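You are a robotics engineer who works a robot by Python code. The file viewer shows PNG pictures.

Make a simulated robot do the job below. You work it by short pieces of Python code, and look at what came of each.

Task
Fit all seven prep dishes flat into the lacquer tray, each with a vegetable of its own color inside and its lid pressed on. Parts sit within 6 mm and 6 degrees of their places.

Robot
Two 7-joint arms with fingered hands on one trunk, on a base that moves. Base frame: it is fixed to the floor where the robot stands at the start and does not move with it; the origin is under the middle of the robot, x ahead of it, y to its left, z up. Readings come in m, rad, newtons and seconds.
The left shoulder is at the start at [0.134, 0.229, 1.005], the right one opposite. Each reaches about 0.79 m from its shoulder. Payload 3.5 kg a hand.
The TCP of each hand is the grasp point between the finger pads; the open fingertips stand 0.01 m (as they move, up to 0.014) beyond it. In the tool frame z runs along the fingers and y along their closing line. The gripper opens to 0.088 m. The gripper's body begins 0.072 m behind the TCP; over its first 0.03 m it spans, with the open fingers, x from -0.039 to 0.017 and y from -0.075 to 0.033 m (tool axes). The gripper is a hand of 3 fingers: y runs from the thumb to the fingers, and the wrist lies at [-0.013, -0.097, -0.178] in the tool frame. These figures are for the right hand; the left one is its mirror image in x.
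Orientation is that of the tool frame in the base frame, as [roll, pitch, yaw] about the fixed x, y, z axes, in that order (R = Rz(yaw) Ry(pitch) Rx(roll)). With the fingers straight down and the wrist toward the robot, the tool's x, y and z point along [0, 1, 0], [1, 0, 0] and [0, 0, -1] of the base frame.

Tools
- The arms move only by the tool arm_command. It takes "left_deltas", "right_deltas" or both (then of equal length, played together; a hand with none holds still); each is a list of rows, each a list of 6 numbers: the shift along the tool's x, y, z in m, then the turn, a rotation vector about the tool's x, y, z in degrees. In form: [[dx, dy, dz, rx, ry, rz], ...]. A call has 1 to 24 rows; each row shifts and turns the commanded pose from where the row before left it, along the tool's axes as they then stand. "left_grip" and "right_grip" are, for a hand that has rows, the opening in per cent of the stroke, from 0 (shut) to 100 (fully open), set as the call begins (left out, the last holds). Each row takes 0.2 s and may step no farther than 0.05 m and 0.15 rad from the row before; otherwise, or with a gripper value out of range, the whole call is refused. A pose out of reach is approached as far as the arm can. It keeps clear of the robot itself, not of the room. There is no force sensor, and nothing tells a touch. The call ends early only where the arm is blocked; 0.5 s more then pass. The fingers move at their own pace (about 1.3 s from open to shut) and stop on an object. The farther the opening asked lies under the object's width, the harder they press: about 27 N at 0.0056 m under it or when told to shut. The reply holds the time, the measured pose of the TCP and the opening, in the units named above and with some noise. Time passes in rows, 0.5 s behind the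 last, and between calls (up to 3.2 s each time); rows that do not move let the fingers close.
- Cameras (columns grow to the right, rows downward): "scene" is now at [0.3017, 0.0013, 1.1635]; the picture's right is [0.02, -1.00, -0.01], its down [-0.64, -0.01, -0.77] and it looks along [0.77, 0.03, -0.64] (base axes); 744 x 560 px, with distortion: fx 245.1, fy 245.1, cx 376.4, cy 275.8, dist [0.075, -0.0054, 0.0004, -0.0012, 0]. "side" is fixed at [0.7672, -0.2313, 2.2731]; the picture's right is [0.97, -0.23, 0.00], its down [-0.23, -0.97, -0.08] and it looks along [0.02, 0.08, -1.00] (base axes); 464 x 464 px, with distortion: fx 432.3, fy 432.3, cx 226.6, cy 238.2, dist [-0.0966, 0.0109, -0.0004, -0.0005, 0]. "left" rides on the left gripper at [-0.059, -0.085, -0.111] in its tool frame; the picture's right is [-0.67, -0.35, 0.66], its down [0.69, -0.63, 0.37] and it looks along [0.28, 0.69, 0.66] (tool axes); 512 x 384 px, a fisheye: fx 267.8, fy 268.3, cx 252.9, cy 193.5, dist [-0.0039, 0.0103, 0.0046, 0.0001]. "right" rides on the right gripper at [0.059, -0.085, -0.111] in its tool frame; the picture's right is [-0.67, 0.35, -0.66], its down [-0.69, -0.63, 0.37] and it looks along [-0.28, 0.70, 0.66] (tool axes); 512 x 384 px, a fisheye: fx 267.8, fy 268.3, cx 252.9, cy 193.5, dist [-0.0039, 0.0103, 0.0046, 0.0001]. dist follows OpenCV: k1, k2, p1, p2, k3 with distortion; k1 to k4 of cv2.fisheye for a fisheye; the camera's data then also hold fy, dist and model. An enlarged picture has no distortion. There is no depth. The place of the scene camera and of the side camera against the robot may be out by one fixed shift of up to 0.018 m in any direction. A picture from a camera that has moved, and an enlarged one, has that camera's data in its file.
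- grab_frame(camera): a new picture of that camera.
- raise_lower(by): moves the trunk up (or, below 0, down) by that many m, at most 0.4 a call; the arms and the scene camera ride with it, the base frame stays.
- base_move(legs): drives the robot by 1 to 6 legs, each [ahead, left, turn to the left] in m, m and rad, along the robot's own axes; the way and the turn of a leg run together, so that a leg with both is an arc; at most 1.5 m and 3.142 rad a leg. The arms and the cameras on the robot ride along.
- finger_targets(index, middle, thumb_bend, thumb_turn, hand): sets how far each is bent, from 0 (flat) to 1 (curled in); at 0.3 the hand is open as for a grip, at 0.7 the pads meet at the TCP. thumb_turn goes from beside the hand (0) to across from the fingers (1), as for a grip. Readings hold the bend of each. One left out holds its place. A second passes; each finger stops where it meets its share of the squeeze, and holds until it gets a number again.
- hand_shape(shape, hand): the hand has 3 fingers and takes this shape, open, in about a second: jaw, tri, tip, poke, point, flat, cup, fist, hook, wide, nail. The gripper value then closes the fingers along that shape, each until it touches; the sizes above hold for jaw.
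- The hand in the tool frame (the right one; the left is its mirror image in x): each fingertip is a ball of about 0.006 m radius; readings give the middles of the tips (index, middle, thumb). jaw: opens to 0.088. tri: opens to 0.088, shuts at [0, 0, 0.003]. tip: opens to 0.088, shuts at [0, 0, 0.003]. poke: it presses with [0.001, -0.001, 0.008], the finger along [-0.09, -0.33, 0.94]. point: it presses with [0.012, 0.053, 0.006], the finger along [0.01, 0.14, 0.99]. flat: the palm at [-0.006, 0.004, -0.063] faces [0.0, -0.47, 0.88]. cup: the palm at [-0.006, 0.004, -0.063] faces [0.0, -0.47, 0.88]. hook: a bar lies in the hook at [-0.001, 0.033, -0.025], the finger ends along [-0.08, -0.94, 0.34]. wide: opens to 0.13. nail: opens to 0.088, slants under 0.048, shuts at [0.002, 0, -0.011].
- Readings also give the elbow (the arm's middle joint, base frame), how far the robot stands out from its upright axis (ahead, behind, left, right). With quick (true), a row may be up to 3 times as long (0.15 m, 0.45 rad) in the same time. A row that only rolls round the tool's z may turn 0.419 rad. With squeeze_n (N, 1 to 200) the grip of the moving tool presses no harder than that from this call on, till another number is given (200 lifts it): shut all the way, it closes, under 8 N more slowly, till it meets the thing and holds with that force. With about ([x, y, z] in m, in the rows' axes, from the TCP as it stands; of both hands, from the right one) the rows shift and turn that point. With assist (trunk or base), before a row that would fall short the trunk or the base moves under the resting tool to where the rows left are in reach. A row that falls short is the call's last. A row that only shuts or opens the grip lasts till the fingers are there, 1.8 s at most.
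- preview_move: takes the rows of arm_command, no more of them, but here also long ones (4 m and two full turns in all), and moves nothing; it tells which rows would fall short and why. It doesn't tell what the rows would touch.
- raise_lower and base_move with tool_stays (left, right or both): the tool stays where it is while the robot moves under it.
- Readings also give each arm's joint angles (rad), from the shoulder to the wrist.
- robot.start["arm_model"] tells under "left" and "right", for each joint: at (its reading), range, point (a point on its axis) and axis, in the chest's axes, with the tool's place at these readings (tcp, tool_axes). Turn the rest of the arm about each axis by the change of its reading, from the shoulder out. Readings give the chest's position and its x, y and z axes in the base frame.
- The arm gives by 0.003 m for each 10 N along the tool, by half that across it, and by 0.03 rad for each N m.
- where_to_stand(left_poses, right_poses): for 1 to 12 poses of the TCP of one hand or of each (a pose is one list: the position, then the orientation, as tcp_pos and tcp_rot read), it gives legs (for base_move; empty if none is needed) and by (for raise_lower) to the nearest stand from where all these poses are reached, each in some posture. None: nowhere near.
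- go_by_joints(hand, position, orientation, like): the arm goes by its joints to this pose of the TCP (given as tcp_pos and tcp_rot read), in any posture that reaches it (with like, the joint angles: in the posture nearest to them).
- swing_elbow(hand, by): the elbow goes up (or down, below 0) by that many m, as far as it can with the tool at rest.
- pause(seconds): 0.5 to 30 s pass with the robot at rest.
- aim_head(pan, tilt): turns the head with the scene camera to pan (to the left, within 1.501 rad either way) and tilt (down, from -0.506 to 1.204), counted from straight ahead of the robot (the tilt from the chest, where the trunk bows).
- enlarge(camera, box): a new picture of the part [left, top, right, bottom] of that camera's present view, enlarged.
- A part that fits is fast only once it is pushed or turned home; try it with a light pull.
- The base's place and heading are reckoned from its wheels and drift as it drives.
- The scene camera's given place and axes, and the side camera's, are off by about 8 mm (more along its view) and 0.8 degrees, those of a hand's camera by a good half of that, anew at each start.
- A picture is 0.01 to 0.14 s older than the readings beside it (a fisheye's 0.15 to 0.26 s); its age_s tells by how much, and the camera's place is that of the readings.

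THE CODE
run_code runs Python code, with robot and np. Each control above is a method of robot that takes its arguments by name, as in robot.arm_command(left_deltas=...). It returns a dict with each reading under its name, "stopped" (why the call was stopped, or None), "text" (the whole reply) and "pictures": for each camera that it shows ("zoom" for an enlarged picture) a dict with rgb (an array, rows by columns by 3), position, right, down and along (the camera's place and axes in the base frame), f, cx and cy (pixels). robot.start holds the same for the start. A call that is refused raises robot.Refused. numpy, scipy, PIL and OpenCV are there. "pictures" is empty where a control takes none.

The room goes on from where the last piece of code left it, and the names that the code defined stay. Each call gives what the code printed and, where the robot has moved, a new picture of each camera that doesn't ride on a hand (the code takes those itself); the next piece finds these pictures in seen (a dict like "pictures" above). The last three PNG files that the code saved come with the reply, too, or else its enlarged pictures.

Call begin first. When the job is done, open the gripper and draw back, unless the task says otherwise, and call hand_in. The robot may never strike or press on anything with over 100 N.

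Request:
begin()

```text
The code runs in /workdir/runs/start0.
time_s: 0.0
left_tcp_pos: [0.4631, -0.0643, 1.0905]
left_tcp_rot: [-3.139, -0.003, 1.572]
left_gripper_width: 0.0879
left_shape: jaw
left_bend: [0.3, 0.3, 0.3, 0.97]
left_fingertips: [[-0.0053, 0.0487, 0.0027], [0.0086, 0.0498, 0.0037], [0.0009, -0.0497, 0.0008]]
left_joint angles: [2.864, 0.698, -1.581, 1.614, -1.845, 1.813, -2.229]
left_elbow: [0.3115, 0.2334, 1.2493]
right_tcp_pos: [0.3361, -0.4415, 1.1222]
right_tcp_rot: [-3.14, -0.003, 1.571]
right_gripper_width: 0.0874
right_shape: jaw
right_bend: [0.3, 0.3, 0.3, 0.97]
right_fingertips: [[0.0053, 0.049, 0.002], [-0.0086, 0.05, 0.0022], [-0.0002, -0.05, 0.0017]]
right_joint angles: [1.599, 2.567, -0.618, 1.859, 2.862, -1.808, 0.67]
right_elbow: [0.0029, -0.4611, 1.1308]
trunk travel left (down, up): [-0.08, 0.375]
robot x, y, heading: [0.0006, -0.0015, 0.001]
stands out: [0.527, 0.244, 0.297, 0.532]
chest position: [0.0811, -0.0014, 0.9843]
chest axes: [[0.9321, 0.0006, -0.3622], [0.0, 1.0, 0.0016], [0.3622, -0.0015, 0.9321]]
head pan, tilt: [0.026, 0.323]
at 0 s; pictures: scene, side
```

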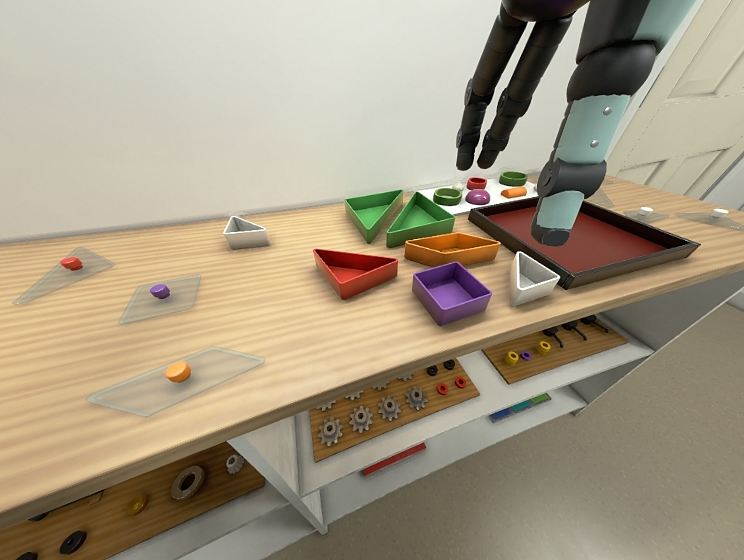

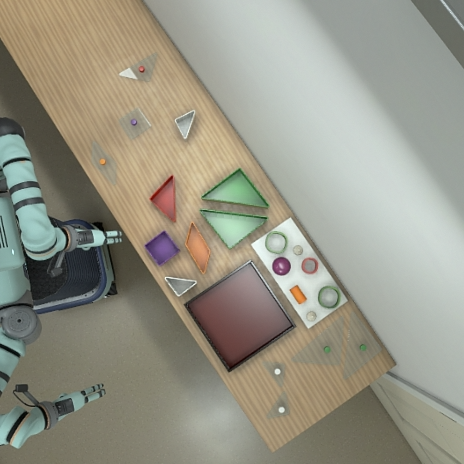

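```python
import numpy as np, cv2, json
from PIL import Image
print(robot.start.keys())
for k,v in robot.start.items():
    if k not in ('pictures','text'): print(k, v)
for k,v in robot.start['pictures'].items():
    print(k, {a:(b if a!='rgb' else b.shape) for a,b in v.items()})
r=robot.enlarge(camera='side', box=[130,160,290,320]); z=r['pictures']['zoom']; print({a:(b if a!='rgb' else b.shape) for a,b in z.items()})
Image.fromarray(z['rgb']).save('a.png')
r=robot.enlarge(camera='side', box=[230,210,400,430]); z=r['pictures']['zoom']
Image.fromarray(z['rgb']).save('b.png')
r=robot.enlarge(camera='side', box=[70,40,220,190]); z=r['pictures']['zoom']
Image.fromarray(z['rgb']).save('c.png')
print(r['text'])
```

```text
dict_keys(['stopped', 'text', 'time_s', 'left_tcp_pos', 'left_tcp_rot', 'left_gripper_width', 'left_shape', 'left_bend', 'left_fingertips', 'left_joint angles', 'left_elbow', 'right_tcp_pos', 'right_tcp_rot', 'right_gripper_width', 'right_shape', 'right_bend', 'right_fingertips', 'right_joint angles', 'right_elbow', 'trunk travel left (down, up)', 'robot x, y, heading', 'stands out', 'chest position', 'chest axes', 'head pan, tilt', 'pictures', 'arm_model'])
stopped None
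time_s 0.0
left_tcp_pos [0.4631, -0.0643, 1.0905]
left_tcp_rot [-3.139, -0.003, 1.572]
left_gripper_width 0.0879
left_shape jaw
left_bend [0.3, 0.3, 0.3, 0.97]
left_fingertips [[-0.0053, 0.0487, 0.0027], [0.0086, 0.0498, 0.0037], [0.0009, -0.0497, 0.0008]]
left_joint angles [2.864, 0.698, -1.581, 1.614, -1.845, 1.813, -2.229]
left_elbow [0.3115, 0.2334, 1.2493]
right_tcp_pos [0.3361, -0.4415, 1.1222]
right_tcp_rot [-3.14, -0.003, 1.571]
right_gripper_width 0.0874
right_shape jaw
right_bend [0.3, 0.3, 0.3, 0.97]
right_fingertips [[0.0053, 0.049, 0.002], [-0.0086, 0.05, 0.0022], [-0.0002, -0.05, 0.0017]]
right_joint angles [1.599, 2.567, -0.618, 1.859, 2.862, -1.808, 0.67]
right_elbow [0.0029, -0.4611, 1.1308]
trunk travel left (down, up) [-0.08, 0.375]
robot x, y, heading [0.0006, -0.0015, 0.001]
stands out [0.527, 0.244, 0.297, 0.532]
chest position [0.0811, -0.0014, 0.9843]
chest axes [[0.9321, 0.0006, -0.3622], [0.0, 1.0, 0.0016], [0.3622, -0.0015, 0.9321]]
head pan, tilt [0.026, 0.323]
arm_model {'left': {'at': [2.86443, 0.69831, -1.58197, 1.61443, -1.84481, 1.8141, -2.22861], 'range': [[-1.15192, 2.96706], [-0.40143, 2.56563], [-2.56563, 2.56563], [0.03491, 2.51327], [-2.86234, 2.86234], [-2.86234, 2.86234], [-3.00197, 3.00197]], 'point': [[0.0365, 0.1745, 0.0], [0.0419, 0.2304, 0.0373], [0.0644, 0.2404, 0.1242], [0.1202, 0.2349, 0.3295], [0.1372, 0.146, 0.3611], [0.1576, -0.0472, 0.369], [0.2044, -0.0473, 0.3402]], 'axis': [[0.0004, -0.9558, -0.2941], [-0.9628, -0.0799, 0.2583], [-0.2491, -0.1099, -0.9622], [0.9615, 0.0909, -0.2592], [-0.105, 0.9936, -0.0409], [-0.0661, 0.5312, 0.8447], [-0.8514, 0.0016, 0.5245]], 'slides': [False, False, False, False, False, False, False], 'tcp': [0.3126, -0.0602, 0.2387], 'tool_axes': [[0.0006, 1.0, -0.0021], [0.9313, 0.0002, 0.3643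], [0.3643, -0.0022, -0.9313]]}, 'right': {'at': [1.59907, 2.56703, -0.6175, 1.85825, 2.86251, -1.80851, 0.67003], 'range': [[-1.15192, 2.96706], [-0.40143, 2.56563], [-2.56563, 2.56563], [0.03491, 2.51327], [-2.86234, 2.86234], [-2.86234, 2.86234], [-3.00197, 3.00197]], 'point': [[0.0363, -0.1715, 0.0006], [0.0561, -0.2328, 0.0203], [-0.0019, -0.2994, 0.0391], [-0.1252, -0.4581, 0.1091], [-0.0862, -0.4699, 0.1959], [0.0271, -0.4495, 0.3526], [0.074, -0.4496, 0.3237]], 'axis': [[-0.0015, -0.9549, 0.2969], [0.0313, -0.2968, -0.9544], [-0.6421, -0.7377, 0.2084], [-0.6426, 0.6662, 0.3784], [0.5829, 0.1045, 0.8058], [0.7078, -0.6785, 0.1967], [0.8515, -0.0009, -0.5244]], 'slides': [False, False, False, False, False, False, False], 'tcp': [0.1821, -0.4371, 0.2223], 'tool_axes': [[0.0001, 1.0, -0.0016], [0.9313, 0.0005, 0.3644], [0.3644, -0.0015, -0.9312]]}}
scene {'position': array([0.3017, 0.0013, 1.1635]), 'right': array([ 0.0242, -0.9996, -0.011 ]), 'down': array([-0.6391, -0.007 , -0.7691]), 'along': array([ 0.7688,  0.0256, -0.639 ]), 'f': 245.1, 'cx': 376.4, 'cy': 275.8, 'fy': 245.1, 'dist': array([ 0.075 , -0.0054,  0.0004, -0.0012,  0.    ]), 'model': 'radial', 'age_s': 0.031, 'rgb': (560, 744, 3)}
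right {'position': array([ 0.2494, -0.3805,  1.233 ]), 'right': array([ 0.3491, -0.6711,  0.654 ]), 'down': array([-0.6297, -0.685 , -0.3666]), 'along': array([ 0.694 , -0.2838, -0.6618]), 'f': 267.8, 'cx': 252.9, 'cy': 193.5, 'fy': 268.3, 'dist': array([-0.0039,  0.0103,  0.0046,  0.0001]), 'model': 'fisheye', 'age_s': 0.182, 'rgb': (384, 512, 3)}
left {'position': array([ 0.3786, -0.1229,  1.201 ]), 'right': array([-0.3484, -0.6699, -0.6556]), 'down': array([-0.6303,  0.6851, -0.3652]), 'along': array([ 0.6938,  0.2861, -0.6609]), 'f': 267.8, 'cx': 252.9, 'cy': 193.5, 'fy': 268.3, 'dist': array([-0.0039,  0.0103,  0.0046,  0.0001]), 'model': 'fisheye', 'age_s': 0.231, 'rgb': (384, 512, 3)}
side {'position': array([ 0.7672, -0.2313,  2.2731]), 'right': array([ 0.9723, -0.2337,  0.    ]), 'down': array([-0.2329, -0.9688, -0.0848]), 'along': array([ 0.0198,  0.0824, -0.9964]), 'f': 432.3, 'cx': 226.6, 'cy': 238.2, 'fy': 432.3, 'dist': array([-0.0966,  0.0109, -0.0004, -0.0005,  0.    ]), 'model': 'radial', 'age_s': 0.064, 'rgb': (464, 464, 3)}
{'position': array([ 0.7672, -0.2313,  2.2731]), 'right': array([ 0.9723, -0.2337,  0.    ]), 'down': array([-0.2329, -0.9688, -0.0848]), 'along': array([ 0.0198,  0.0824, -0.9964]), 'f': 1243.5, 'cx': 280.2, 'cy': 226.6, 'age_s': 0.064, 'rgb': (464, 464, 3)}
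2.96 times; it has an f, cx and cy of its own
at 0 s; pictures: a.png, b.png, c.png
```

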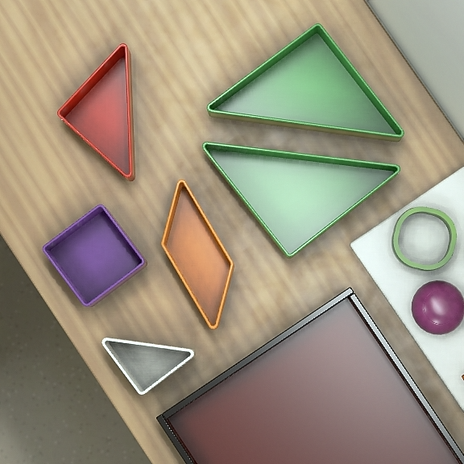

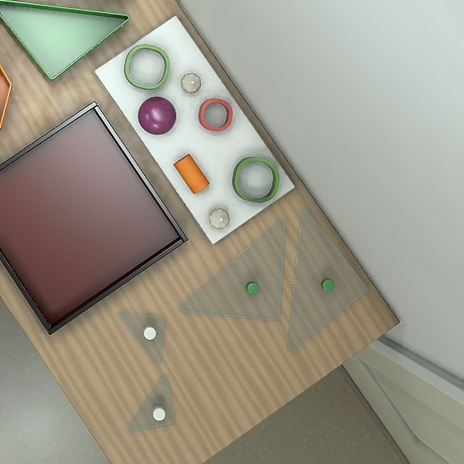

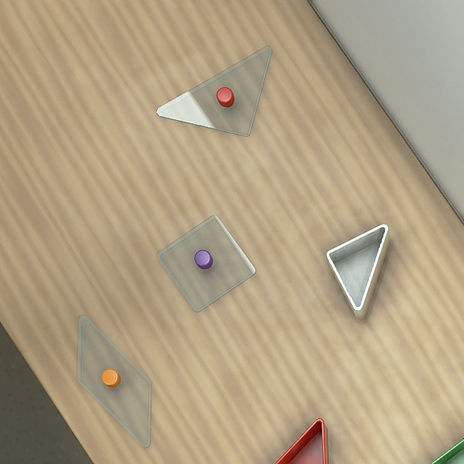

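```python
def save(p,name): Image.fromarray(p['rgb'] if isinstance(p,dict) else p).save(name)
def zoom(cam,box,name=None):
    z=robot.enlarge(camera=cam, box=list(map(int,box)))['pictures']['zoom']
    if name: save(z,name)
    return z
z1=zoom('scene',[300,170,520,335],'a.png')
z2=zoom('scene',[410,150,560,262],'b.png')
z3=zoom('scene',[10,200,290,420],'c.png')
```

```text
at 0 s; pictures: a.png, b.png, c.png
```

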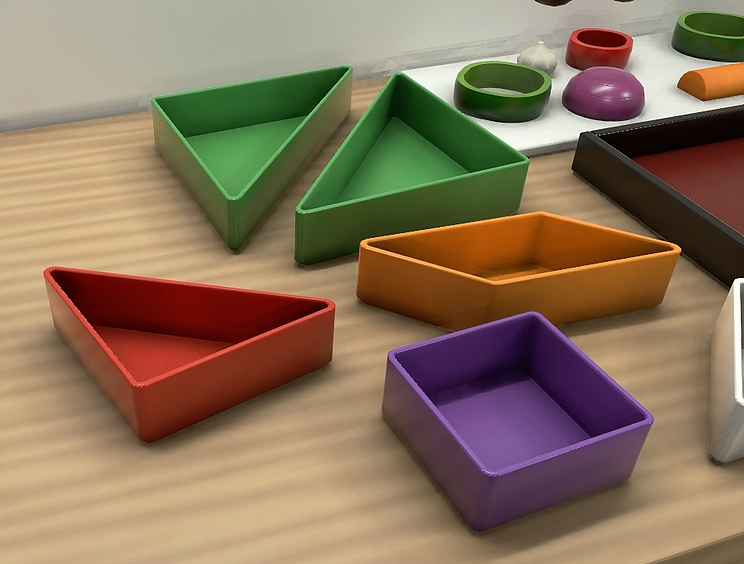

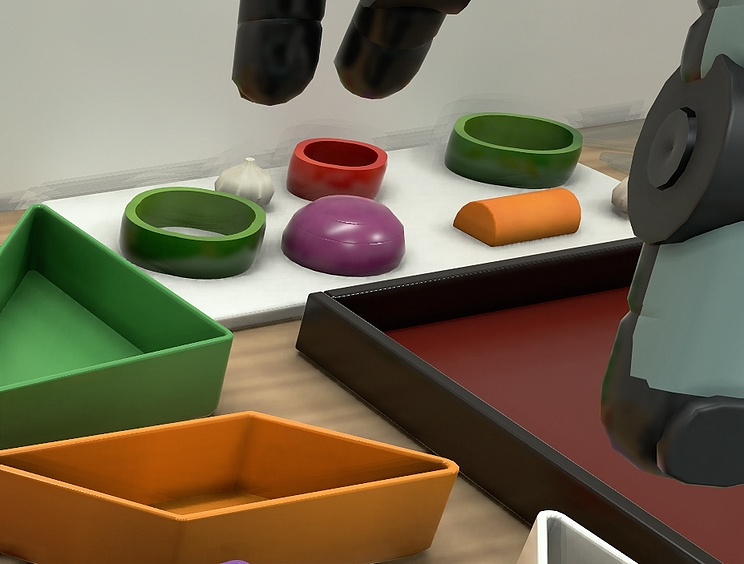

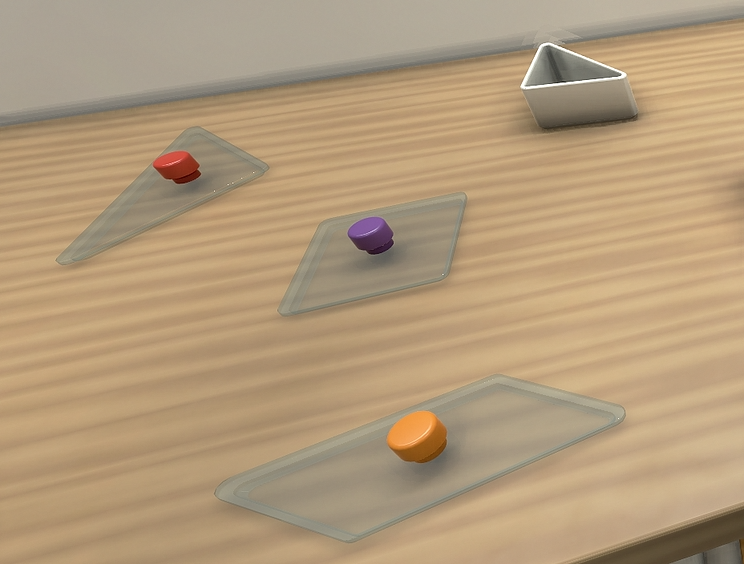

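```python
from scipy.spatial.transform import Rotation as Rot
from scipy.optimize import least_squares
np.set_printoptions(precision=4,suppress=True,linewidth=160)
def Rc(p): return np.stack([p['right'],p['down'],p['along']],1)
def ray(p,uv):
    uv=np.array(uv,float).reshape(-1,1,2)
    K=np.array([[p['f'],0,p['cx']],[0,p.get('fy',p['f']),p['cy']],[0,0,1]])
    if 'dist' in p and p.get('dist') is not None:
        if p.get('model')=='fisheye': n=cv2.fisheye.undistortPoints(uv,K,np.array(p['dist'],float))
        else: n=cv2.undistortPointsIter(uv,K,np.array(p['dist'],float),None,None,(3,50,1e-9))
        n=n.reshape(-1,2)
    else:
        n=(uv.reshape(-1,2)-[p['cx'],p['cy']])/[K[0,0],K[1,1]]
    d=np.c_[n,np.ones(len(n))]@Rc(p).T
    return d/np.linalg.norm(d,axis=1,keepdims=True)
def proj(p,X):
    X=np.array(X,float).reshape(-1,3)
    c=(X-p['position'])@np.linalg.inv(Rc(p)).T
    K=np.array([[p['f'],0,p['cx']],[0,p.get('fy',p['f']),p['cy']],[0,0,1]])
    if 'dist' in p and p.get('dist') is not None:
        if p.get('model')=='fisheye':
            r=np.hypot(c[:,0],c[:,1]); th=np.arctan2(r,c[:,2]); k=p['dist']
            td=th*(1+k[0]*th**2+k[1]*th**4+k[2]*th**6+k[3]*th**8)
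            s=td/np.maximum(r,1e-12)
            return np.c_[c[:,0]*s*K[0,0]+K[0,2],c[:,1]*s*K[1,1]+K[1,2]]
        return cv2.projectPoints(c,np.zeros(3),np.zeros(3),K,np.array(p['dist'],float))[0].reshape(-1,2)
    return np.c_[c[:,0]/c[:,2]*K[0,0]+K[0,2],c[:,1]/c[:,2]*K[1,1]+K[1,2]]
def onz(p,uv,z):
    d=ray(p,uv); t=(z-p['position'][2])/d[:,2]
    return p['position']+d*t[:,None]
def tri(obs):
    A=np.zeros((3,3));b=np.zeros(3)
    L=[]
    for p,uv in obs:
        d=ray(p,uv)[0]; M=np.eye(3)-np.outer(d,d); A+=M; b+=M@p['position']; L.append((M,p['position']))
    X=np.linalg.solve(A,b)
    return X,[round(float(np.linalg.norm(M@(X-o))),4) for M,o in L]
s1=zoom('side',[130,160,290,320]); s2=zoom('side',[230,210,400,430]); s3=zoom('side',[70,40,220,190])
pairs=[((42,249),(492,478)),((104,204),(387,352)),((146,262),(534,311)),((87,307),(655,421)),
((125,43),(44,268)),((57,115),(138,388)),((132,180),(335,304)),((182,180),(359,241)),((214,329),(682,248)),((234,262),(541,211)),((162,244),(492,285)),
((207,109),(234,200)),((320,23),(151,97)),((404,137),(351,66)),((203,144),(296,209)),((400,168),(398,72)),((290,257),(530,159))]
for a,b in pairs: print(a,*tri([(s1,a),(z1,b)]))
print('lids')
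for a,b in [((111,378),(415,431)),((203,259),(370,228)),((225,96),(174,160)),((157,112),(56,262)),((271,46),(194,126)),((249,136),(270,168)),((82,317),(215,492)),((148,447),(626,412)),((387,226),(546,43)),((327,254),(522,87)),((358,310),(626,74))]:
    print(a,*tri([(s3,a),(z3,b)]))
```

```text
(42, 249) [ 0.5339 -0.0823  0.9104] [0.0008, 0.0008]
(104, 204) [ 0.6116 -0.0486  0.9114] [0.0005, 0.0005]
(146, 262) [ 0.6421 -0.1228  0.9138] [0.0005, 0.0005]
(87, 307) [ 0.5674 -0.1566  0.9112] [0.0018, 0.0018]
(125, 43) [0.6739 0.1238 0.9161] [0.0039, 0.0039]
(57, 115) [0.5829 0.0626 0.9126] [0.0031, 0.0031]
(132, 180) [ 0.648  -0.0278  0.9124] [0.0027, 0.0027]
(182, 180) [ 0.7016 -0.0422  0.9166] [0.0017, 0.0017]
(214, 329) [ 0.6972 -0.2125  0.9165] [0.0018, 0.0018]
(234, 262) [ 0.7356 -0.1463  0.9169] [0.0013, 0.0013]
(162, 244) [ 0.6639 -0.1069  0.914 ] [0.0003, 0.0003]
(207, 109) [0.7461 0.0284 0.917 ] [0.0021, 0.0021]
(320, 23) [0.8896 0.0938 0.9207] [0.0035, 0.0035]
(404, 137) [ 0.9497 -0.0527  0.9207] [0.0025, 0.0025]
(203, 144) [ 0.7331 -0.0084  0.9184] [0.0024, 0.0024]
(400, 168) [ 0.937  -0.0863  0.9211] [0.0012, 0.0012]
(290, 257) [ 0.7967 -0.1542  0.919 ] [0.0001, 0.0001]
lids
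(111, 378) [0.4554 0.2271 0.897 ] [0.0059, 0.0059]
(203, 259) [0.5831 0.3321 0.9027] [0.0058, 0.0058]
(225, 96) [0.6459 0.5071 0.9061] [0.0071, 0.0071]
(157, 112) [0.5653 0.5151 0.8907] [0.0078, 0.0078]
(271, 46) [0.7079 0.5596 0.8922] [0.0071, 0.0071]
(249, 136) [0.6609 0.465  0.888 ] [0.0068, 0.0068]
(82, 317) [0.4336 0.3068 0.8848] [0.0076, 0.0076]
(148, 447) [0.4768 0.1465 0.8781] [0.004, 0.004]
(387, 226) [0.7892 0.3143 0.9209] [0.0057, 0.0057]
(327, 254) [0.7185 0.2993 0.9204] [0.0059, 0.0059]
(358, 310) [0.7382 0.2297 0.9205] [0.0046, 0.0046]
at 0 s; pictures: 008_zoom.png, 009_zoom.png, 010_zoom.png
```

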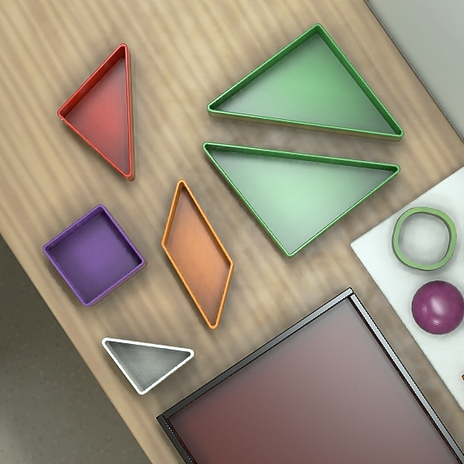

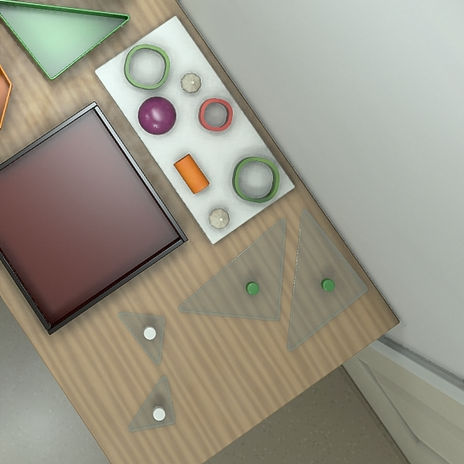

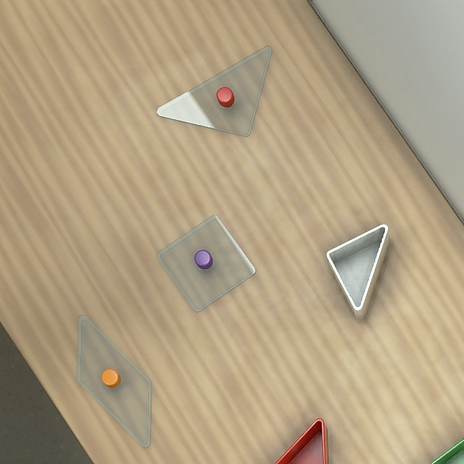

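```python
import time
side0=robot.start['pictures']['side']
t0=time.time()
tiles0=[]
W=78
for top in range(30,440,70):
    for left in range(70,400,70):
        c=(left+39,top+39)
        # only the band of the table
        d=(c[0]-0)*0.819-(c[1]-60)*0.574
        if -40<d<200:
            tiles0.append(zoom('side',[left,top,left+W,min(top+W,464)]))
print(len(tiles0),time.time()-t0, tiles0[0]['f'])
def ortho(tiles,z,org,ang,w,h,res=0.0005):
    # picture: right = +u, up = +v ; u dir = ang-90deg, v dir = ang
    v=np.array([np.cos(ang),np.sin(ang)]);u=np.array([v[1],-v[0]])
    nx,ny=int(w/res),int(h/res)
    gx,gy=np.meshgrid((np.arange(nx)-nx/2)*res,-(np.arange(ny)-ny/2)*res)
    P=np.array(org[:2])+gx[...,None]*u+gy[...,None]*v
    X=np.concatenate([P,np.full((ny,nx,1),z)],2).reshape(-1,3)
    out=np.zeros((ny,nx,3),np.uint8);best=np.zeros((ny,nx))
    for t in tiles:
        uv=proj(t,X).reshape(ny,nx,2).astype(np.float32)
        H,Wd=t['rgb'].shape[:2]
        m=np.minimum(np.minimum(uv[...,0],Wd-1-uv[...,0]),np.minimum(uv[...,1],H-1-uv[...,1]))
        im=cv2.remap(t['rgb'],uv[...,0],uv[...,1],cv2.INTER_CUBIC)
        k=m>best; out[k]=im[k]; best[k]=m[k]
    return out
e=onz(side0,[(0,60),(274,451),(395,366)],0.88);print(e)
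ANG=np.arctan2(*(e[1]-e[0])[[1,0]])+np.pi/2;print(np.degrees(ANG))
o=ortho(tiles0,0.905,(0.78,-0.14),ANG,1.5,0.55,0.001)
save(o,'a.png')
o=ortho(tiles0,0.905,(0.86,-0.42),ANG,0.55,0.5,0.0005)
save(o,'b.png')
```

```text
22 11.208891868591309 2387.7
[[ 0.1686  0.6797  0.88  ]
 [ 0.7828 -0.8124  0.88  ]
 [ 1.2272 -0.6464  0.88  ]]
22.374706087491198
at 0 s; pictures: a.png, b.png
```

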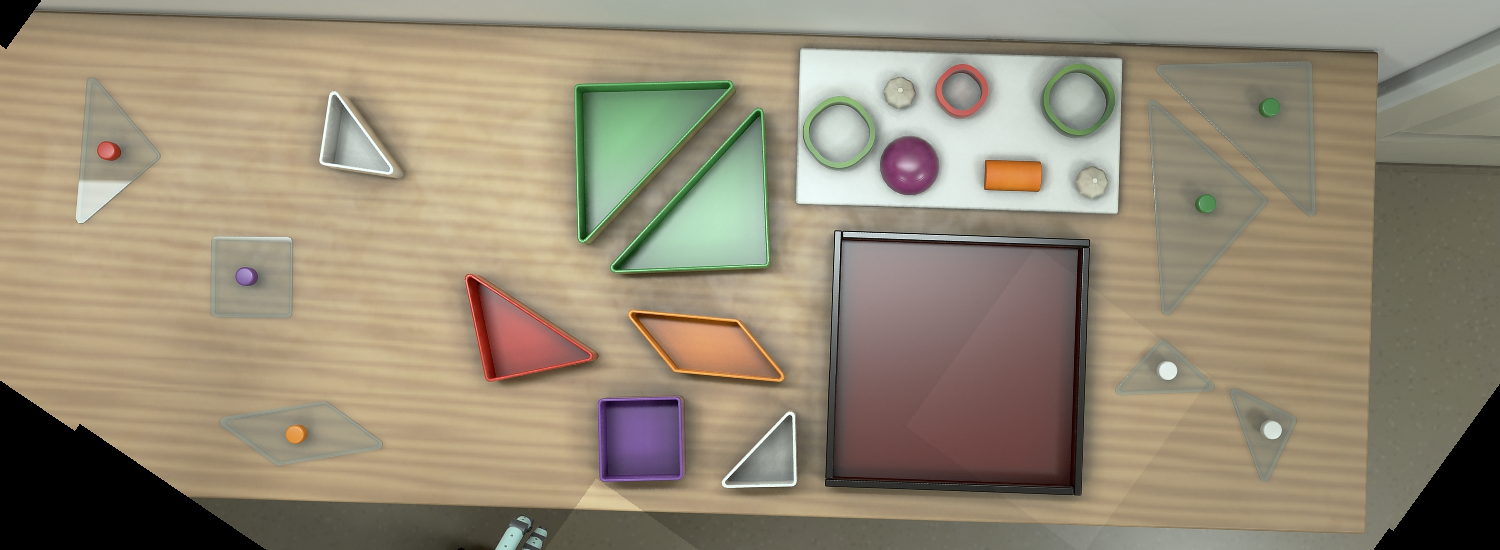

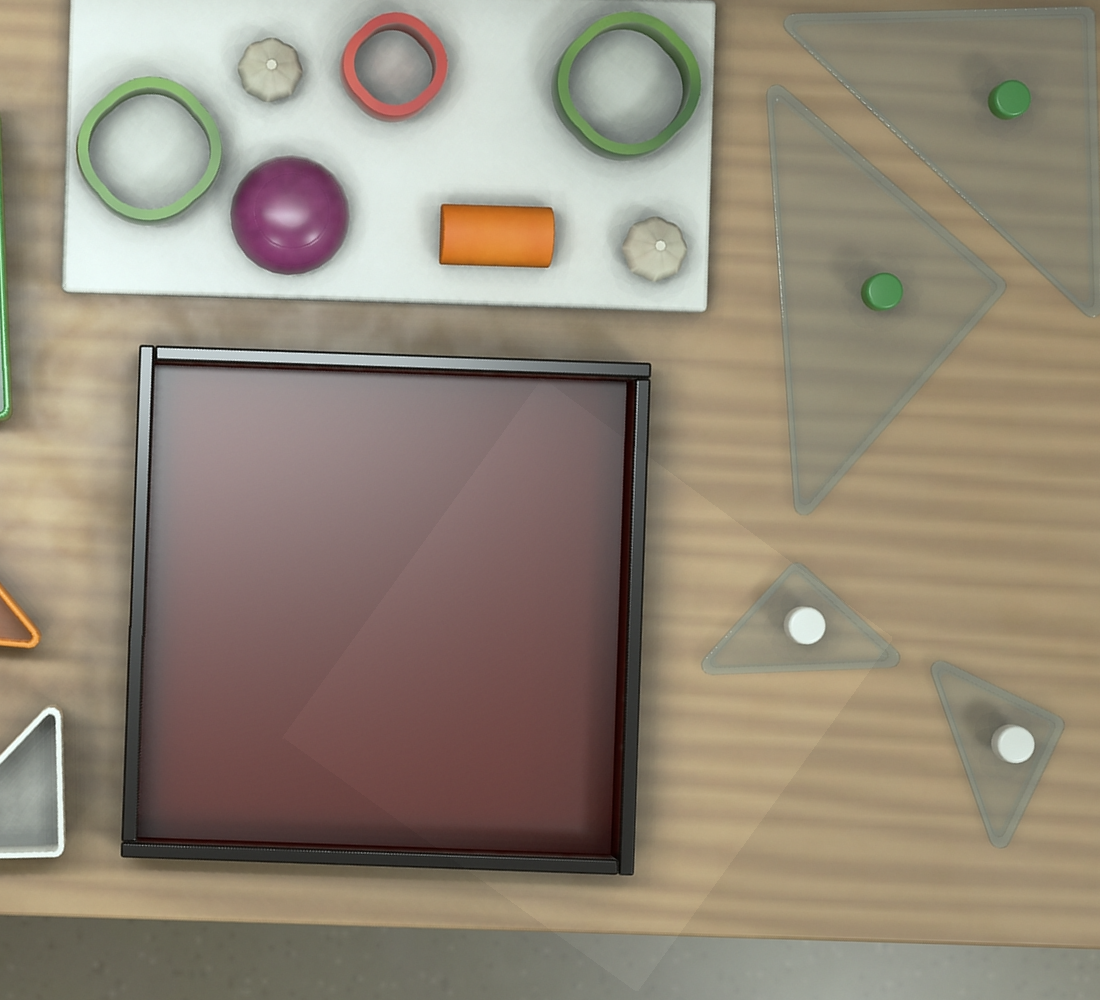

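```python
def brief(r):
    for k in ['time_s','stopped','left_tcp_pos','left_tcp_rot','left_gripper_width','left_joint angles','right_tcp_pos','right_tcp_rot','right_gripper_width','right_joint angles','robot x, y, heading','chest position','trunk travel left (down, up)','stands out']:
        if k in r: print(k,r[k])
r=robot.raise_lower(by=0.15); print(r['text'])
g=robot.grab_frame(camera='left'); print(g['text'], g.keys()); save(g['pictures']['left'],'a.png')
g=robot.grab_frame(camera='right'); save(g['pictures']['right'],'b.png')
```

```text
time_s: 2.4
left_tcp_pos: [0.4652, -0.0639, 1.2395]
left_tcp_rot: [-3.134, -0.006, 1.569]
left_gripper_width: 0.0879
left_shape: jaw
left_bend: [0.3, 0.3, 0.3, 0.97]
left_fingertips: [[-0.0053, 0.0487, 0.0027], [0.0086, 0.0498, 0.0037], [0.0009, -0.0497, 0.0008]]
left_joint angles: [2.557, 0.611, -1.665, 1.471, -1.789, 1.627, -2.276]
left_elbow: [0.2645, 0.2192, 1.4083]
right_tcp_pos: [0.3371, -0.441, 1.2697]
right_tcp_rot: [-3.139, -0.003, 1.571]
right_gripper_width: 0.0875
right_shape: jaw
right_bend: [0.3, 0.3, 0.3, 0.97]
right_fingertips: [[0.0053, 0.049, 0.002], [-0.0086, 0.05, 0.0022], [-0.0002, -0.05, 0.0017]]
right_joint angles: [1.1, 2.414, -0.529, 1.841, 2.709, -1.536, 0.579]
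right_elbow: [-0.0248, -0.4651, 1.3323]
trunk travel left (down, up): [-0.23, 0.225]
robot x, y, heading: [0.0006, -0.0015, 0.001]
stands out: [0.529, 0.23, 0.295, 0.536]
chest position: [0.0129, -0.0016, 1.1518]
chest axes: [[0.9905, 0.0003, -0.1373], [0.0, 1.0, 0.0018], [0.1373, -0.0018, 0.9905]]
head pan, tilt: [0.026, 0.323]
taken dict_keys(['stopped', 'text', 'taken', 'pictures'])
at 2 s; pictures: scene, side, a.png, b.png
```

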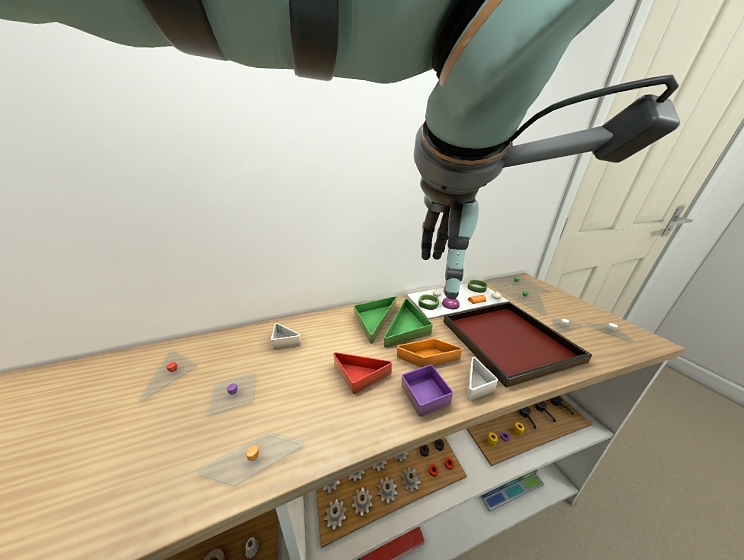

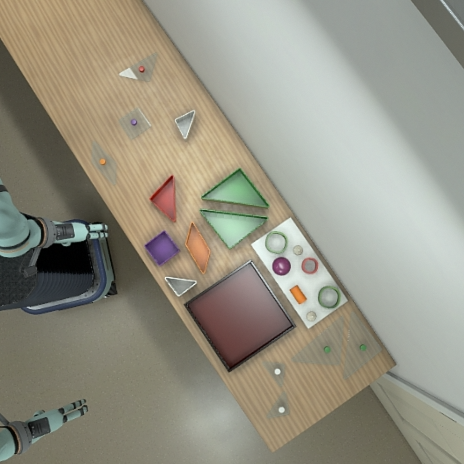

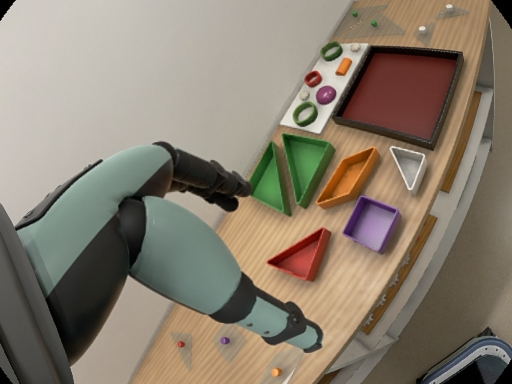

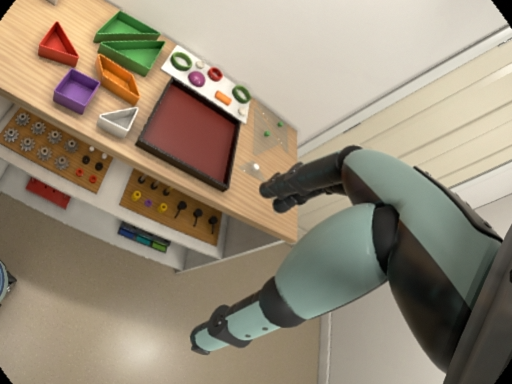

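```python
z=zoom('side',[0,180,160,340],'a.png')
print(onz(seen['side'],[(115,293),(106,222)],0.1), onz(seen['side'],[(115,293),(106,222)],0.25))
AM=robot.start['arm_model']
def fk(h,q,full=False):
    m=AM[h]; R=np.eye(3); t=np.zeros(3); pts=[];axs=[]
    for i in range(7):
        a=np.array(m['axis'][i]);a=a/np.linalg.norm(a);p=np.array(m['point'][i])
        pts.append(R@p+t);axs.append(R@a)
        Ri=Rot.from_rotvec(a*(q[i]-m['at'][i])).as_matrix()
        t=R@(p-Ri@p)+t; R=R@Ri
    P=R@np.array(m['tcp'])+t; Rt=R@np.array(m['tool_axes']).T
    return (P,Rt,np.array(pts),np.array(axs)) if full else (P,Rt)
for h in ['left','right']:
    P,Rt=fk(h,r[h+'_joint angles']); C=np.array(r['chest axes']).T
    print(C@P+r['chest position'], r[h+'_tcp_pos'], Rot.from_matrix(C@Rt).as_euler('xyz'))
    print(fk(h,np.zeros(7),True))
import inspect
print([a for a in dir(robot) if not a.startswith('_')])
```

```text
[[ 0.2    -0.1895  0.1   ]
 [ 0.2319  0.1726  0.1   ]] [[ 0.2391 -0.1924  0.25  ]
 [ 0.2689  0.1448  0.25  ]]
[ 0.4603 -0.0618  1.2411] [0.4652, -0.0639, 1.2395] [-3.1377 -0.0024  1.5708]
(array([ 0.0095,  0.2283, -0.7876]), array([[ 0.0004,  0.8006, -0.5992],
       [ 1.    , -0.0011, -0.0009],
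       [-0.0014, -0.5992, -0.8006]]), array([[ 0.0365,  0.1745,  0.    ],
       [ 0.0365,  0.2419, -0.0001],
       [ 0.0368,  0.2419, -0.0905],
       [ 0.0665,  0.2416, -0.3012],
       [ 0.0379,  0.2415, -0.3927],
       [ 0.0385,  0.2412, -0.5871],
       [ 0.0387,  0.2411, -0.6421]]), array([[ 0.0004, -0.9558, -0.2941],
       [ 1.    , -0.0006,  0.0034],
       [-0.0033,  0.0014,  1.    ],
       [-0.0006, -1.    ,  0.0013],
       [-0.0033,  0.0014,  1.    ],
       [-0.0021, -0.8652,  0.5014],
       [-0.0033,  0.0014,  1.    ]]))
[ 0.3321 -0.439   1.273 ] [0.3371, -0.441, 1.2697] [3.1405 0.0005 1.5694]
(array([ 0.0093, -0.2271, -0.7867]), array([[ 0.0005,  0.8007, -0.5991],
       [ 1.    , -0.0012, -0.0007],
       [-0.0013, -0.5991, -0.8007]]), array([[ 0.0363, -0.1715,  0.0006],
       [ 0.0363, -0.2389,  0.0007],
       [ 0.0365, -0.239 , -0.0896],
       [ 0.0662, -0.2393, -0.3003],
       [ 0.0376, -0.2393, -0.3919],
       [ 0.0382, -0.2395, -0.5863],
       [ 0.0384, -0.2396, -0.6414]]), array([[-0.0015, -0.9549,  0.2969],
       [-1.    ,  0.0005, -0.0033],
       [ 0.0034, -0.0014, -1.    ],
       [-0.0005, -1.    ,  0.0014],
       [ 0.0033, -0.0013, -1.    ],
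       [ 0.0013, -0.8666, -0.499 ],
       [ 0.0035, -0.0013, -1.    ]]))
['Refused', 'start']
at 2 s; pictures: a.png
```

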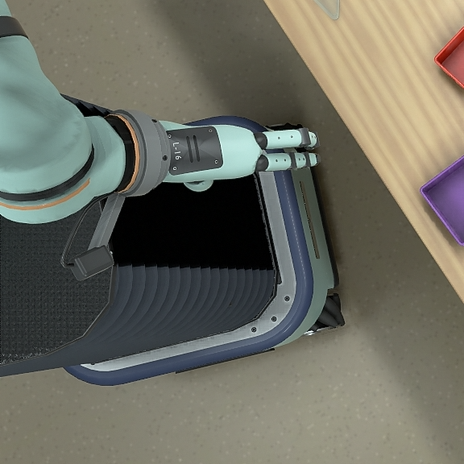

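```python
def Rdown(yaw):
    # fingers straight down; yaw = heading of tool y (thumb->fingers) in base frame
    c,s=np.cos(yaw),np.sin(yaw)
    return np.array([[-s,c,0],[c,s,0],[0,0,-1.]])
def _rot(a,t):
    K=np.array([[0,-a[2],a[1]],[a[2],0,-a[0]],[-a[1],a[0],0]]); return np.eye(3)+np.sin(t)*K+(1-np.cos(t))*K@K
_AM={h:dict(a=[np.array(a)/np.linalg.norm(a) for a in AM[h]['axis']],p=np.array(AM[h]['point']),at=np.array(AM[h]['at']),rg=np.array(AM[h]['range']),tcp=np.array(AM[h]['tcp']),ta=np.array(AM[h]['tool_axes']).T) for h in AM}
def fk(h,q,full=False):
    m=_AM[h]; R=np.eye(3); t=np.zeros(3); pts=np.zeros((7,3));axs=np.zeros((7,3))
    for i in range(7):
        a=m['a'][i];p=m['p'][i]
        pts[i]=R@p+t;axs[i]=R@a
        Ri=_rot(a,q[i]-m['at'][i])
        t=R@(p-Ri@p)+t; R=R@Ri
    P=R@m['tcp']+t; Rt=R@m['ta']
    return (P,Rt,pts,axs) if full else (P,Rt)
def ik(h,P,R,q0,margin=0.05,it=60):
    rg=_AM[h]['rg']; lo=rg[:,0]+margin; hi=rg[:,1]-margin
    q=np.clip(np.array(q0,float),lo,hi)
    for _ in range(it):
        p,Rt,pts,axs=fk(h,q,True)
        e=np.r_[P-p,0.3*cv2.Rodrigues(R@Rt.T)[0].ravel()]
        if np.linalg.norm(e)<5e-4: return q,True
        J=np.r_[np.cross(axs,p-pts).T,0.3*axs.T]
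        free=np.ones(7)
        for k in range(2):
            Jf=J*free
            dq=Jf.T@np.linalg.solve(Jf@Jf.T+1e-4*np.eye(6),e)
            bad=((q<=lo+1e-6)&(dq<0))|((q>=hi-1e-6)&(dq>0))
            if not bad.any(): break
            free[bad]=0
        n=np.abs(dq).max()
        if n>0.3: dq*=0.3/n
        q=np.clip(q+dq,lo,hi)
    return q,False
def chestT(pos,bow): return np.array(pos),_rot(np.array([0,1.,0]),bow)
rng=np.random.default_rng(0)
def sols(h,P,R,ch,n=12):
    Pc=ch[1].T@(np.array(P)-ch[0]);Rr=ch[1].T@R; out=[]
    rg=_AM[h]['rg']
    for k in range(n):
        q,ok=ik(h,Pc,Rr,rng.uniform(rg[:,0],rg[:,1]),it=40)
        if ok: out.append(q)
    return out
ch=chestT([0.0129,0,1.1518],0.1377)
t0=time.time()
for x in [0.40,0.55,0.70]:
  for y in [-0.4,-0.2,0.0]:
    s=''
    for yaw in range(-180,180,20):
        s+='#' if sols('right',[x,y,0.92],Rdown(np.radians(yaw)),ch,6) else '.'
    print(x,y,s[:9],s[9:])
print(time.time()-t0)
```

```text
0.4 -0.4 ######### ########.
0.4 -0.2 ######### #########
0.4 0.0 ######.## #########
0.55 -0.4 .######## ######...
0.55 -0.2 ######### .########
0.55 0.0 ....###.# #######..
0.7 -0.4 ......### ##.......
0.7 -0.2 ......### ###......
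0.7 0.0 ......... ###......
14.746849060058594
at 2 s; pictures: none, as the robot has not moved
```

```python
o=ortho(tiles0,0.88,(0.78,-0.14),np.radians(20.7),1.5,0.6,0.001); save(o,'a.png')
r=robot.base_move(legs=[[0,0,0.360],[0.10,-0.38,0]]); brief(r)
for i in range(4):
    r=robot.pause(seconds=0.5); print(r['left_tcp_pos'],r['left_tcp_rot'],r['right_tcp_pos'],r['right_tcp_rot'],r['robot x, y, heading'],r['chest position'])
```

```text
time_s 6.6
stopped None
left_tcp_pos [0.682, -0.2094, 1.2402]
left_tcp_rot [-3.138, -0.005, 1.937]
left_gripper_width 0.0879
left_joint angles [2.56, 0.613, -1.665, 1.475, -1.789, 1.628, -2.276]
right_tcp_pos [0.7, -0.6069, 1.2731]
right_tcp_rot [-3.141, -0.001, 1.937]
right_gripper_width 0.0875
right_joint angles [1.1, 2.416, -0.525, 1.841, 2.71, -1.538, 0.581]
robot x, y, heading [0.2263, -0.3169, 0.368]
chest position [0.2404, -0.3125, 1.1517]
trunk travel left (down, up) [-0.229, 0.225]
stands out [0.527, 0.265, 0.295, 0.536]
[0.682, -0.2096, 1.2402] [-3.136, -0.005, 1.937] [0.7001, -0.6071, 1.273] [-3.141, -0.001, 1.937] [0.2262, -0.3168, 0.369] [0.2401, -0.3123, 1.1517]
[0.6816, -0.2089, 1.2404] [-3.138, -0.005, 1.937] [0.6996, -0.6065, 1.2733] [-3.141, 0.0, 1.937] [0.2262, -0.3168, 0.369] [0.24, -0.3113, 1.1521]
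[0.6822, -0.2089, 1.241] [-3.138, -0.005, 1.937] [0.698, -0.6062, 1.2719] [-3.141, 0.0, 1.937] [0.2262, -0.3168, 0.369] [0.24, -0.3113, 1.1521]
[0.6823, -0.209, 1.241] [-3.138, -0.005, 1.937] [0.6981, -0.6063, 1.2718] [-3.141, -0.001, 1.937] [0.2262, -0.3168, 0.369] [0.24, -0.3114, 1.1521]
at 9 s; pictures: scene, side, a.png
```

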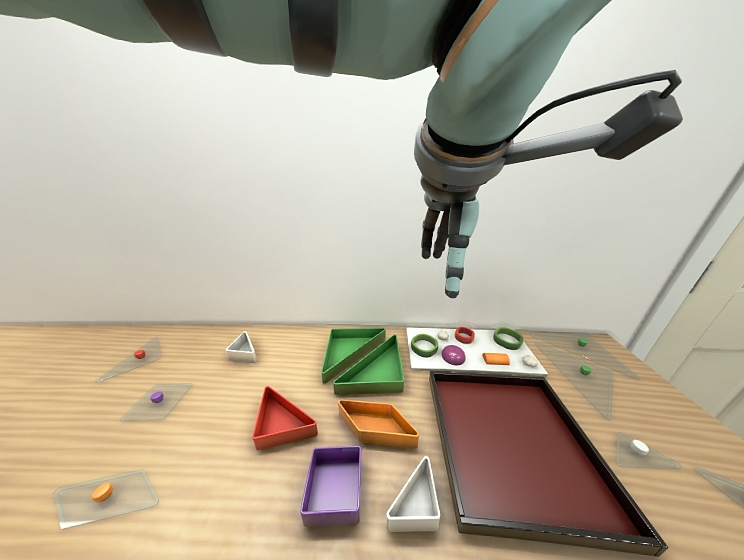

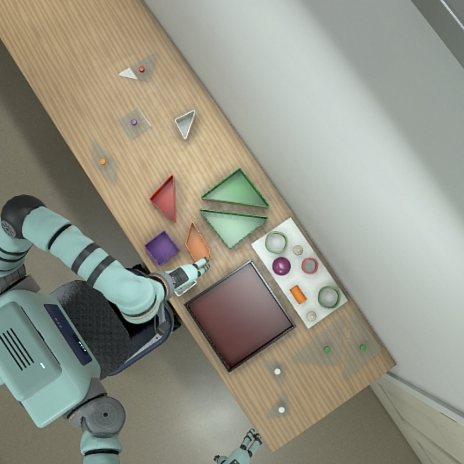

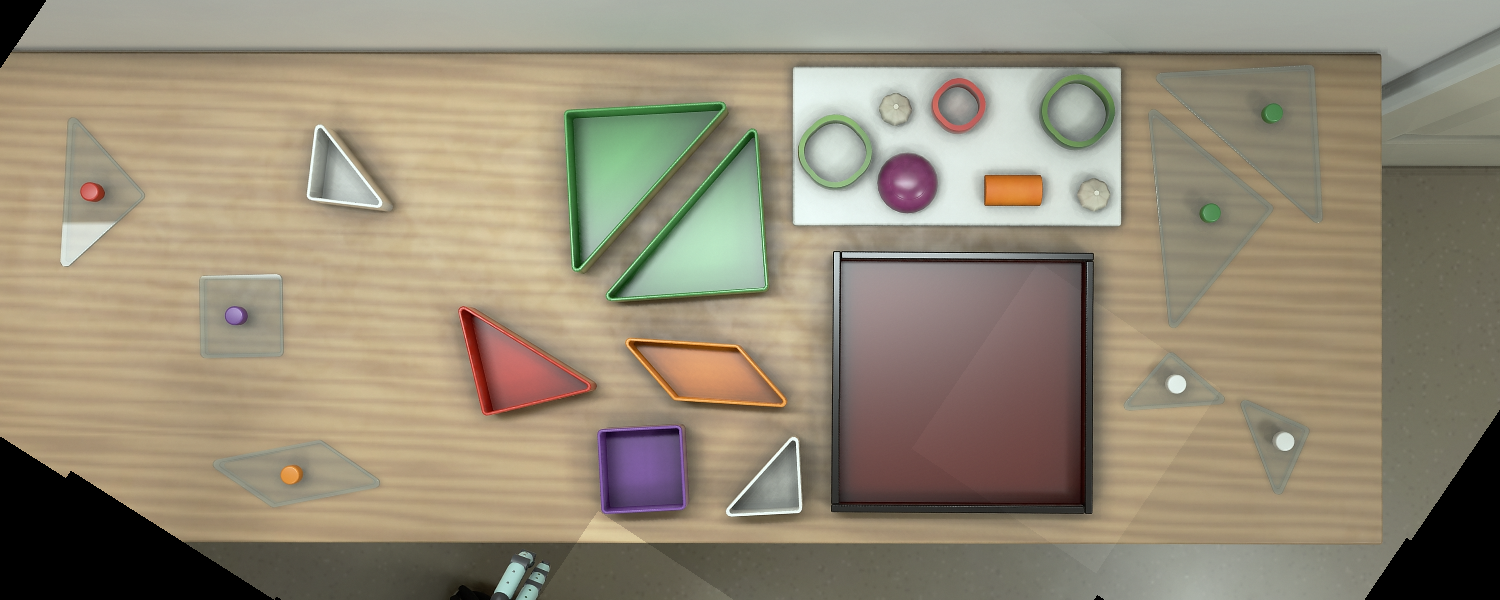

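```python
A0=np.radians(20.7)
RW=_rot(np.array([0,0,1.]),A0)   # W -> base
def toW(p): return RW.T@np.array(p,float)
def toB(p): return RW@np.array(p,float)
def camW(p):
    q=dict(p)
    for k in ['position','right','down','along']: q[k]=toW(p[k])
    return q
ST={'r':r}
def poseW(r,h): return toW(r[h+'_tcp_pos']), RW.T@Rot.from_euler('xyz',r[h+'_tcp_rot']).as_matrix()
def chestW(r): return toW(r['chest position']), RW.T@np.array(r['chest axes']).T
def baseW(r):
    x,y,t=r['robot x, y, heading']; return np.r_[toW([x,y,0])[:2],t-A0]
print(baseW(r),chestW(r))
def ikW(h,P,R,q0,ch,**k):
    return ik(h,ch[1].T@(np.array(P)-ch[0]),ch[1].T@R,q0,**k)
ch=chestW(r)
def yawrange(h,P,q0,ch,y0=0):
    out=[]
    for sg in (-1,1):
        q=q0.copy();y=y0
        while abs(y-y0)<220:
            q2,ok=ikW(h,P,Rdown(np.radians(y+sg*10)),q,ch,it=25)
            if not ok or np.abs(q2-q).max()>0.7: break
            q=q2;y+=sg*10
        out.append(y)
    return out
for h,P in [('right',[0.58,-0.60,0.95]),('left',[0.58,-0.16,0.95])]:
    S=sols(h,P,Rdown(0),ch,24)
    for q in sorted(S,key=lambda q:(q[5]>0,q[4])):
        el=ch[1]@fk(h,q,True)[2][3]+ch[0]
        print(h,q.round(2),'elbow',el.round(2),yawrange(h,P,q,ch))
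```

```text
[ 0.0996 -0.3763  0.0077] (array([ 0.1144, -0.3761,  1.1521]), array([[ 0.9906, -0.0061,  0.1368],
       [ 0.0064,  0.9999, -0.0008],
       [-0.1368,  0.0016,  0.9906]]))
right [ 0.72 -0.3   0.44  2.2   0.64 -2.5   0.57] elbow [ 0.32 -0.51  0.91] [-80, 20]
right [ 2.32  1.14 -2.51  2.21  0.99 -0.76  2.11] elbow [ 0.37 -0.77  1.34] [-70, 30]
right [ 2.16  1.26 -2.29  2.21  1.09 -0.91  1.98] elbow [ 0.36 -0.8   1.31] [-70, 130]
right [-1.01  2.52  0.94  2.08  1.24 -0.89  1.82] elbow [ 0.33 -0.8   1.29] [0, 60]
right [ 1.36  1.38 -1.3   2.23  1.29 -1.38  1.75] elbow [ 0.34 -0.86  1.19] [-50, 130]
right [ 0.82  1.12 -0.6   2.2   1.37 -1.81  1.63] elbow [ 0.33 -0.85  1.07] [-50, 130]
right [ 0.71  0.96 -0.42  2.2   1.38 -2.    1.58] elbow [ 0.33 -0.83  1.02] [-50, 130]
right [ 2.33  1.14 -2.52  2.21 -2.55  0.76 -1.43] elbow [ 0.37 -0.77  1.34] [-220, 40]
right [ 2.3   1.16 -2.48  2.21 -2.55  0.79 -1.46] elbow [ 0.37 -0.77  1.33] [-220, 40]
right [ 2.29  1.17 -2.47  2.21 -2.54  0.8  -1.48] elbow [ 0.37 -0.78  1.33] [-220, 40]
right [ 2.23  1.22 -2.38  2.21 -2.53  0.86 -1.57] elbow [ 0.36 -0.79  1.32] [-220, 40]
right [-1.04  2.51  0.98  2.08 -2.38  0.91 -1.81] elbow [ 0.33 -0.8   1.28] [0, 30]
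right [-1.02  2.52  0.95  2.08 -2.37  0.9  -1.8 ] elbow [ 0.34 -0.8   1.29] [0, 30]
right [ 0.71 -0.29  0.42  2.2   1.82  2.51  1.75] elbow [ 0.32 -0.52  0.91] [-80, 60]
right [ 0.59  0.51 -0.1   2.19  2.62  2.43  2.71] elbow [ 0.32 -0.74  0.92] [-20, 60]
left [ 2.33  1.08 -2.5   2.2   0.99 -0.76  2.15] elbow [0.37 0.01 1.34] [-30, 70]
left [ 0.61  0.13  0.07  2.18  1.16 -2.63  1.23] elbow [ 0.32 -0.11  0.89] [-130, 70]
left [ 1.64  1.34 -1.62  2.22  1.25 -1.26  1.83] elbow [0.36 0.09 1.22] [-130, 70]
left [ 0.9   1.11 -0.69  2.2   1.37 -1.8   1.67] elbow [0.34 0.1  1.07] [-130, 70]
left [ 1.    1.19 -0.83  2.2  -2.81  1.69 -2.47] elbow [0.34 0.1  1.11] [-30, 220]
left [ 1.    1.19 -0.83  2.2  -2.81  1.69 -2.47] elbow [0.34 0.1  1.11] [-30, 220]
left [ 1.08  1.24 -0.94  2.21 -2.76  1.62 -2.39] elbow [0.35 0.11 1.12] [-40, 220]
left [ 0.67 -0.21  0.29  2.18  1.86  2.56  1.86] elbow [ 0.32 -0.21  0.9 ] [-60, 70]
left [ 0.64 -0.12  0.23  2.18  1.9   2.6   1.92] elbow [ 0.32 -0.19  0.9 ] [-60, 70]
at 9 s; pictures: none, as the robot has not moved
```

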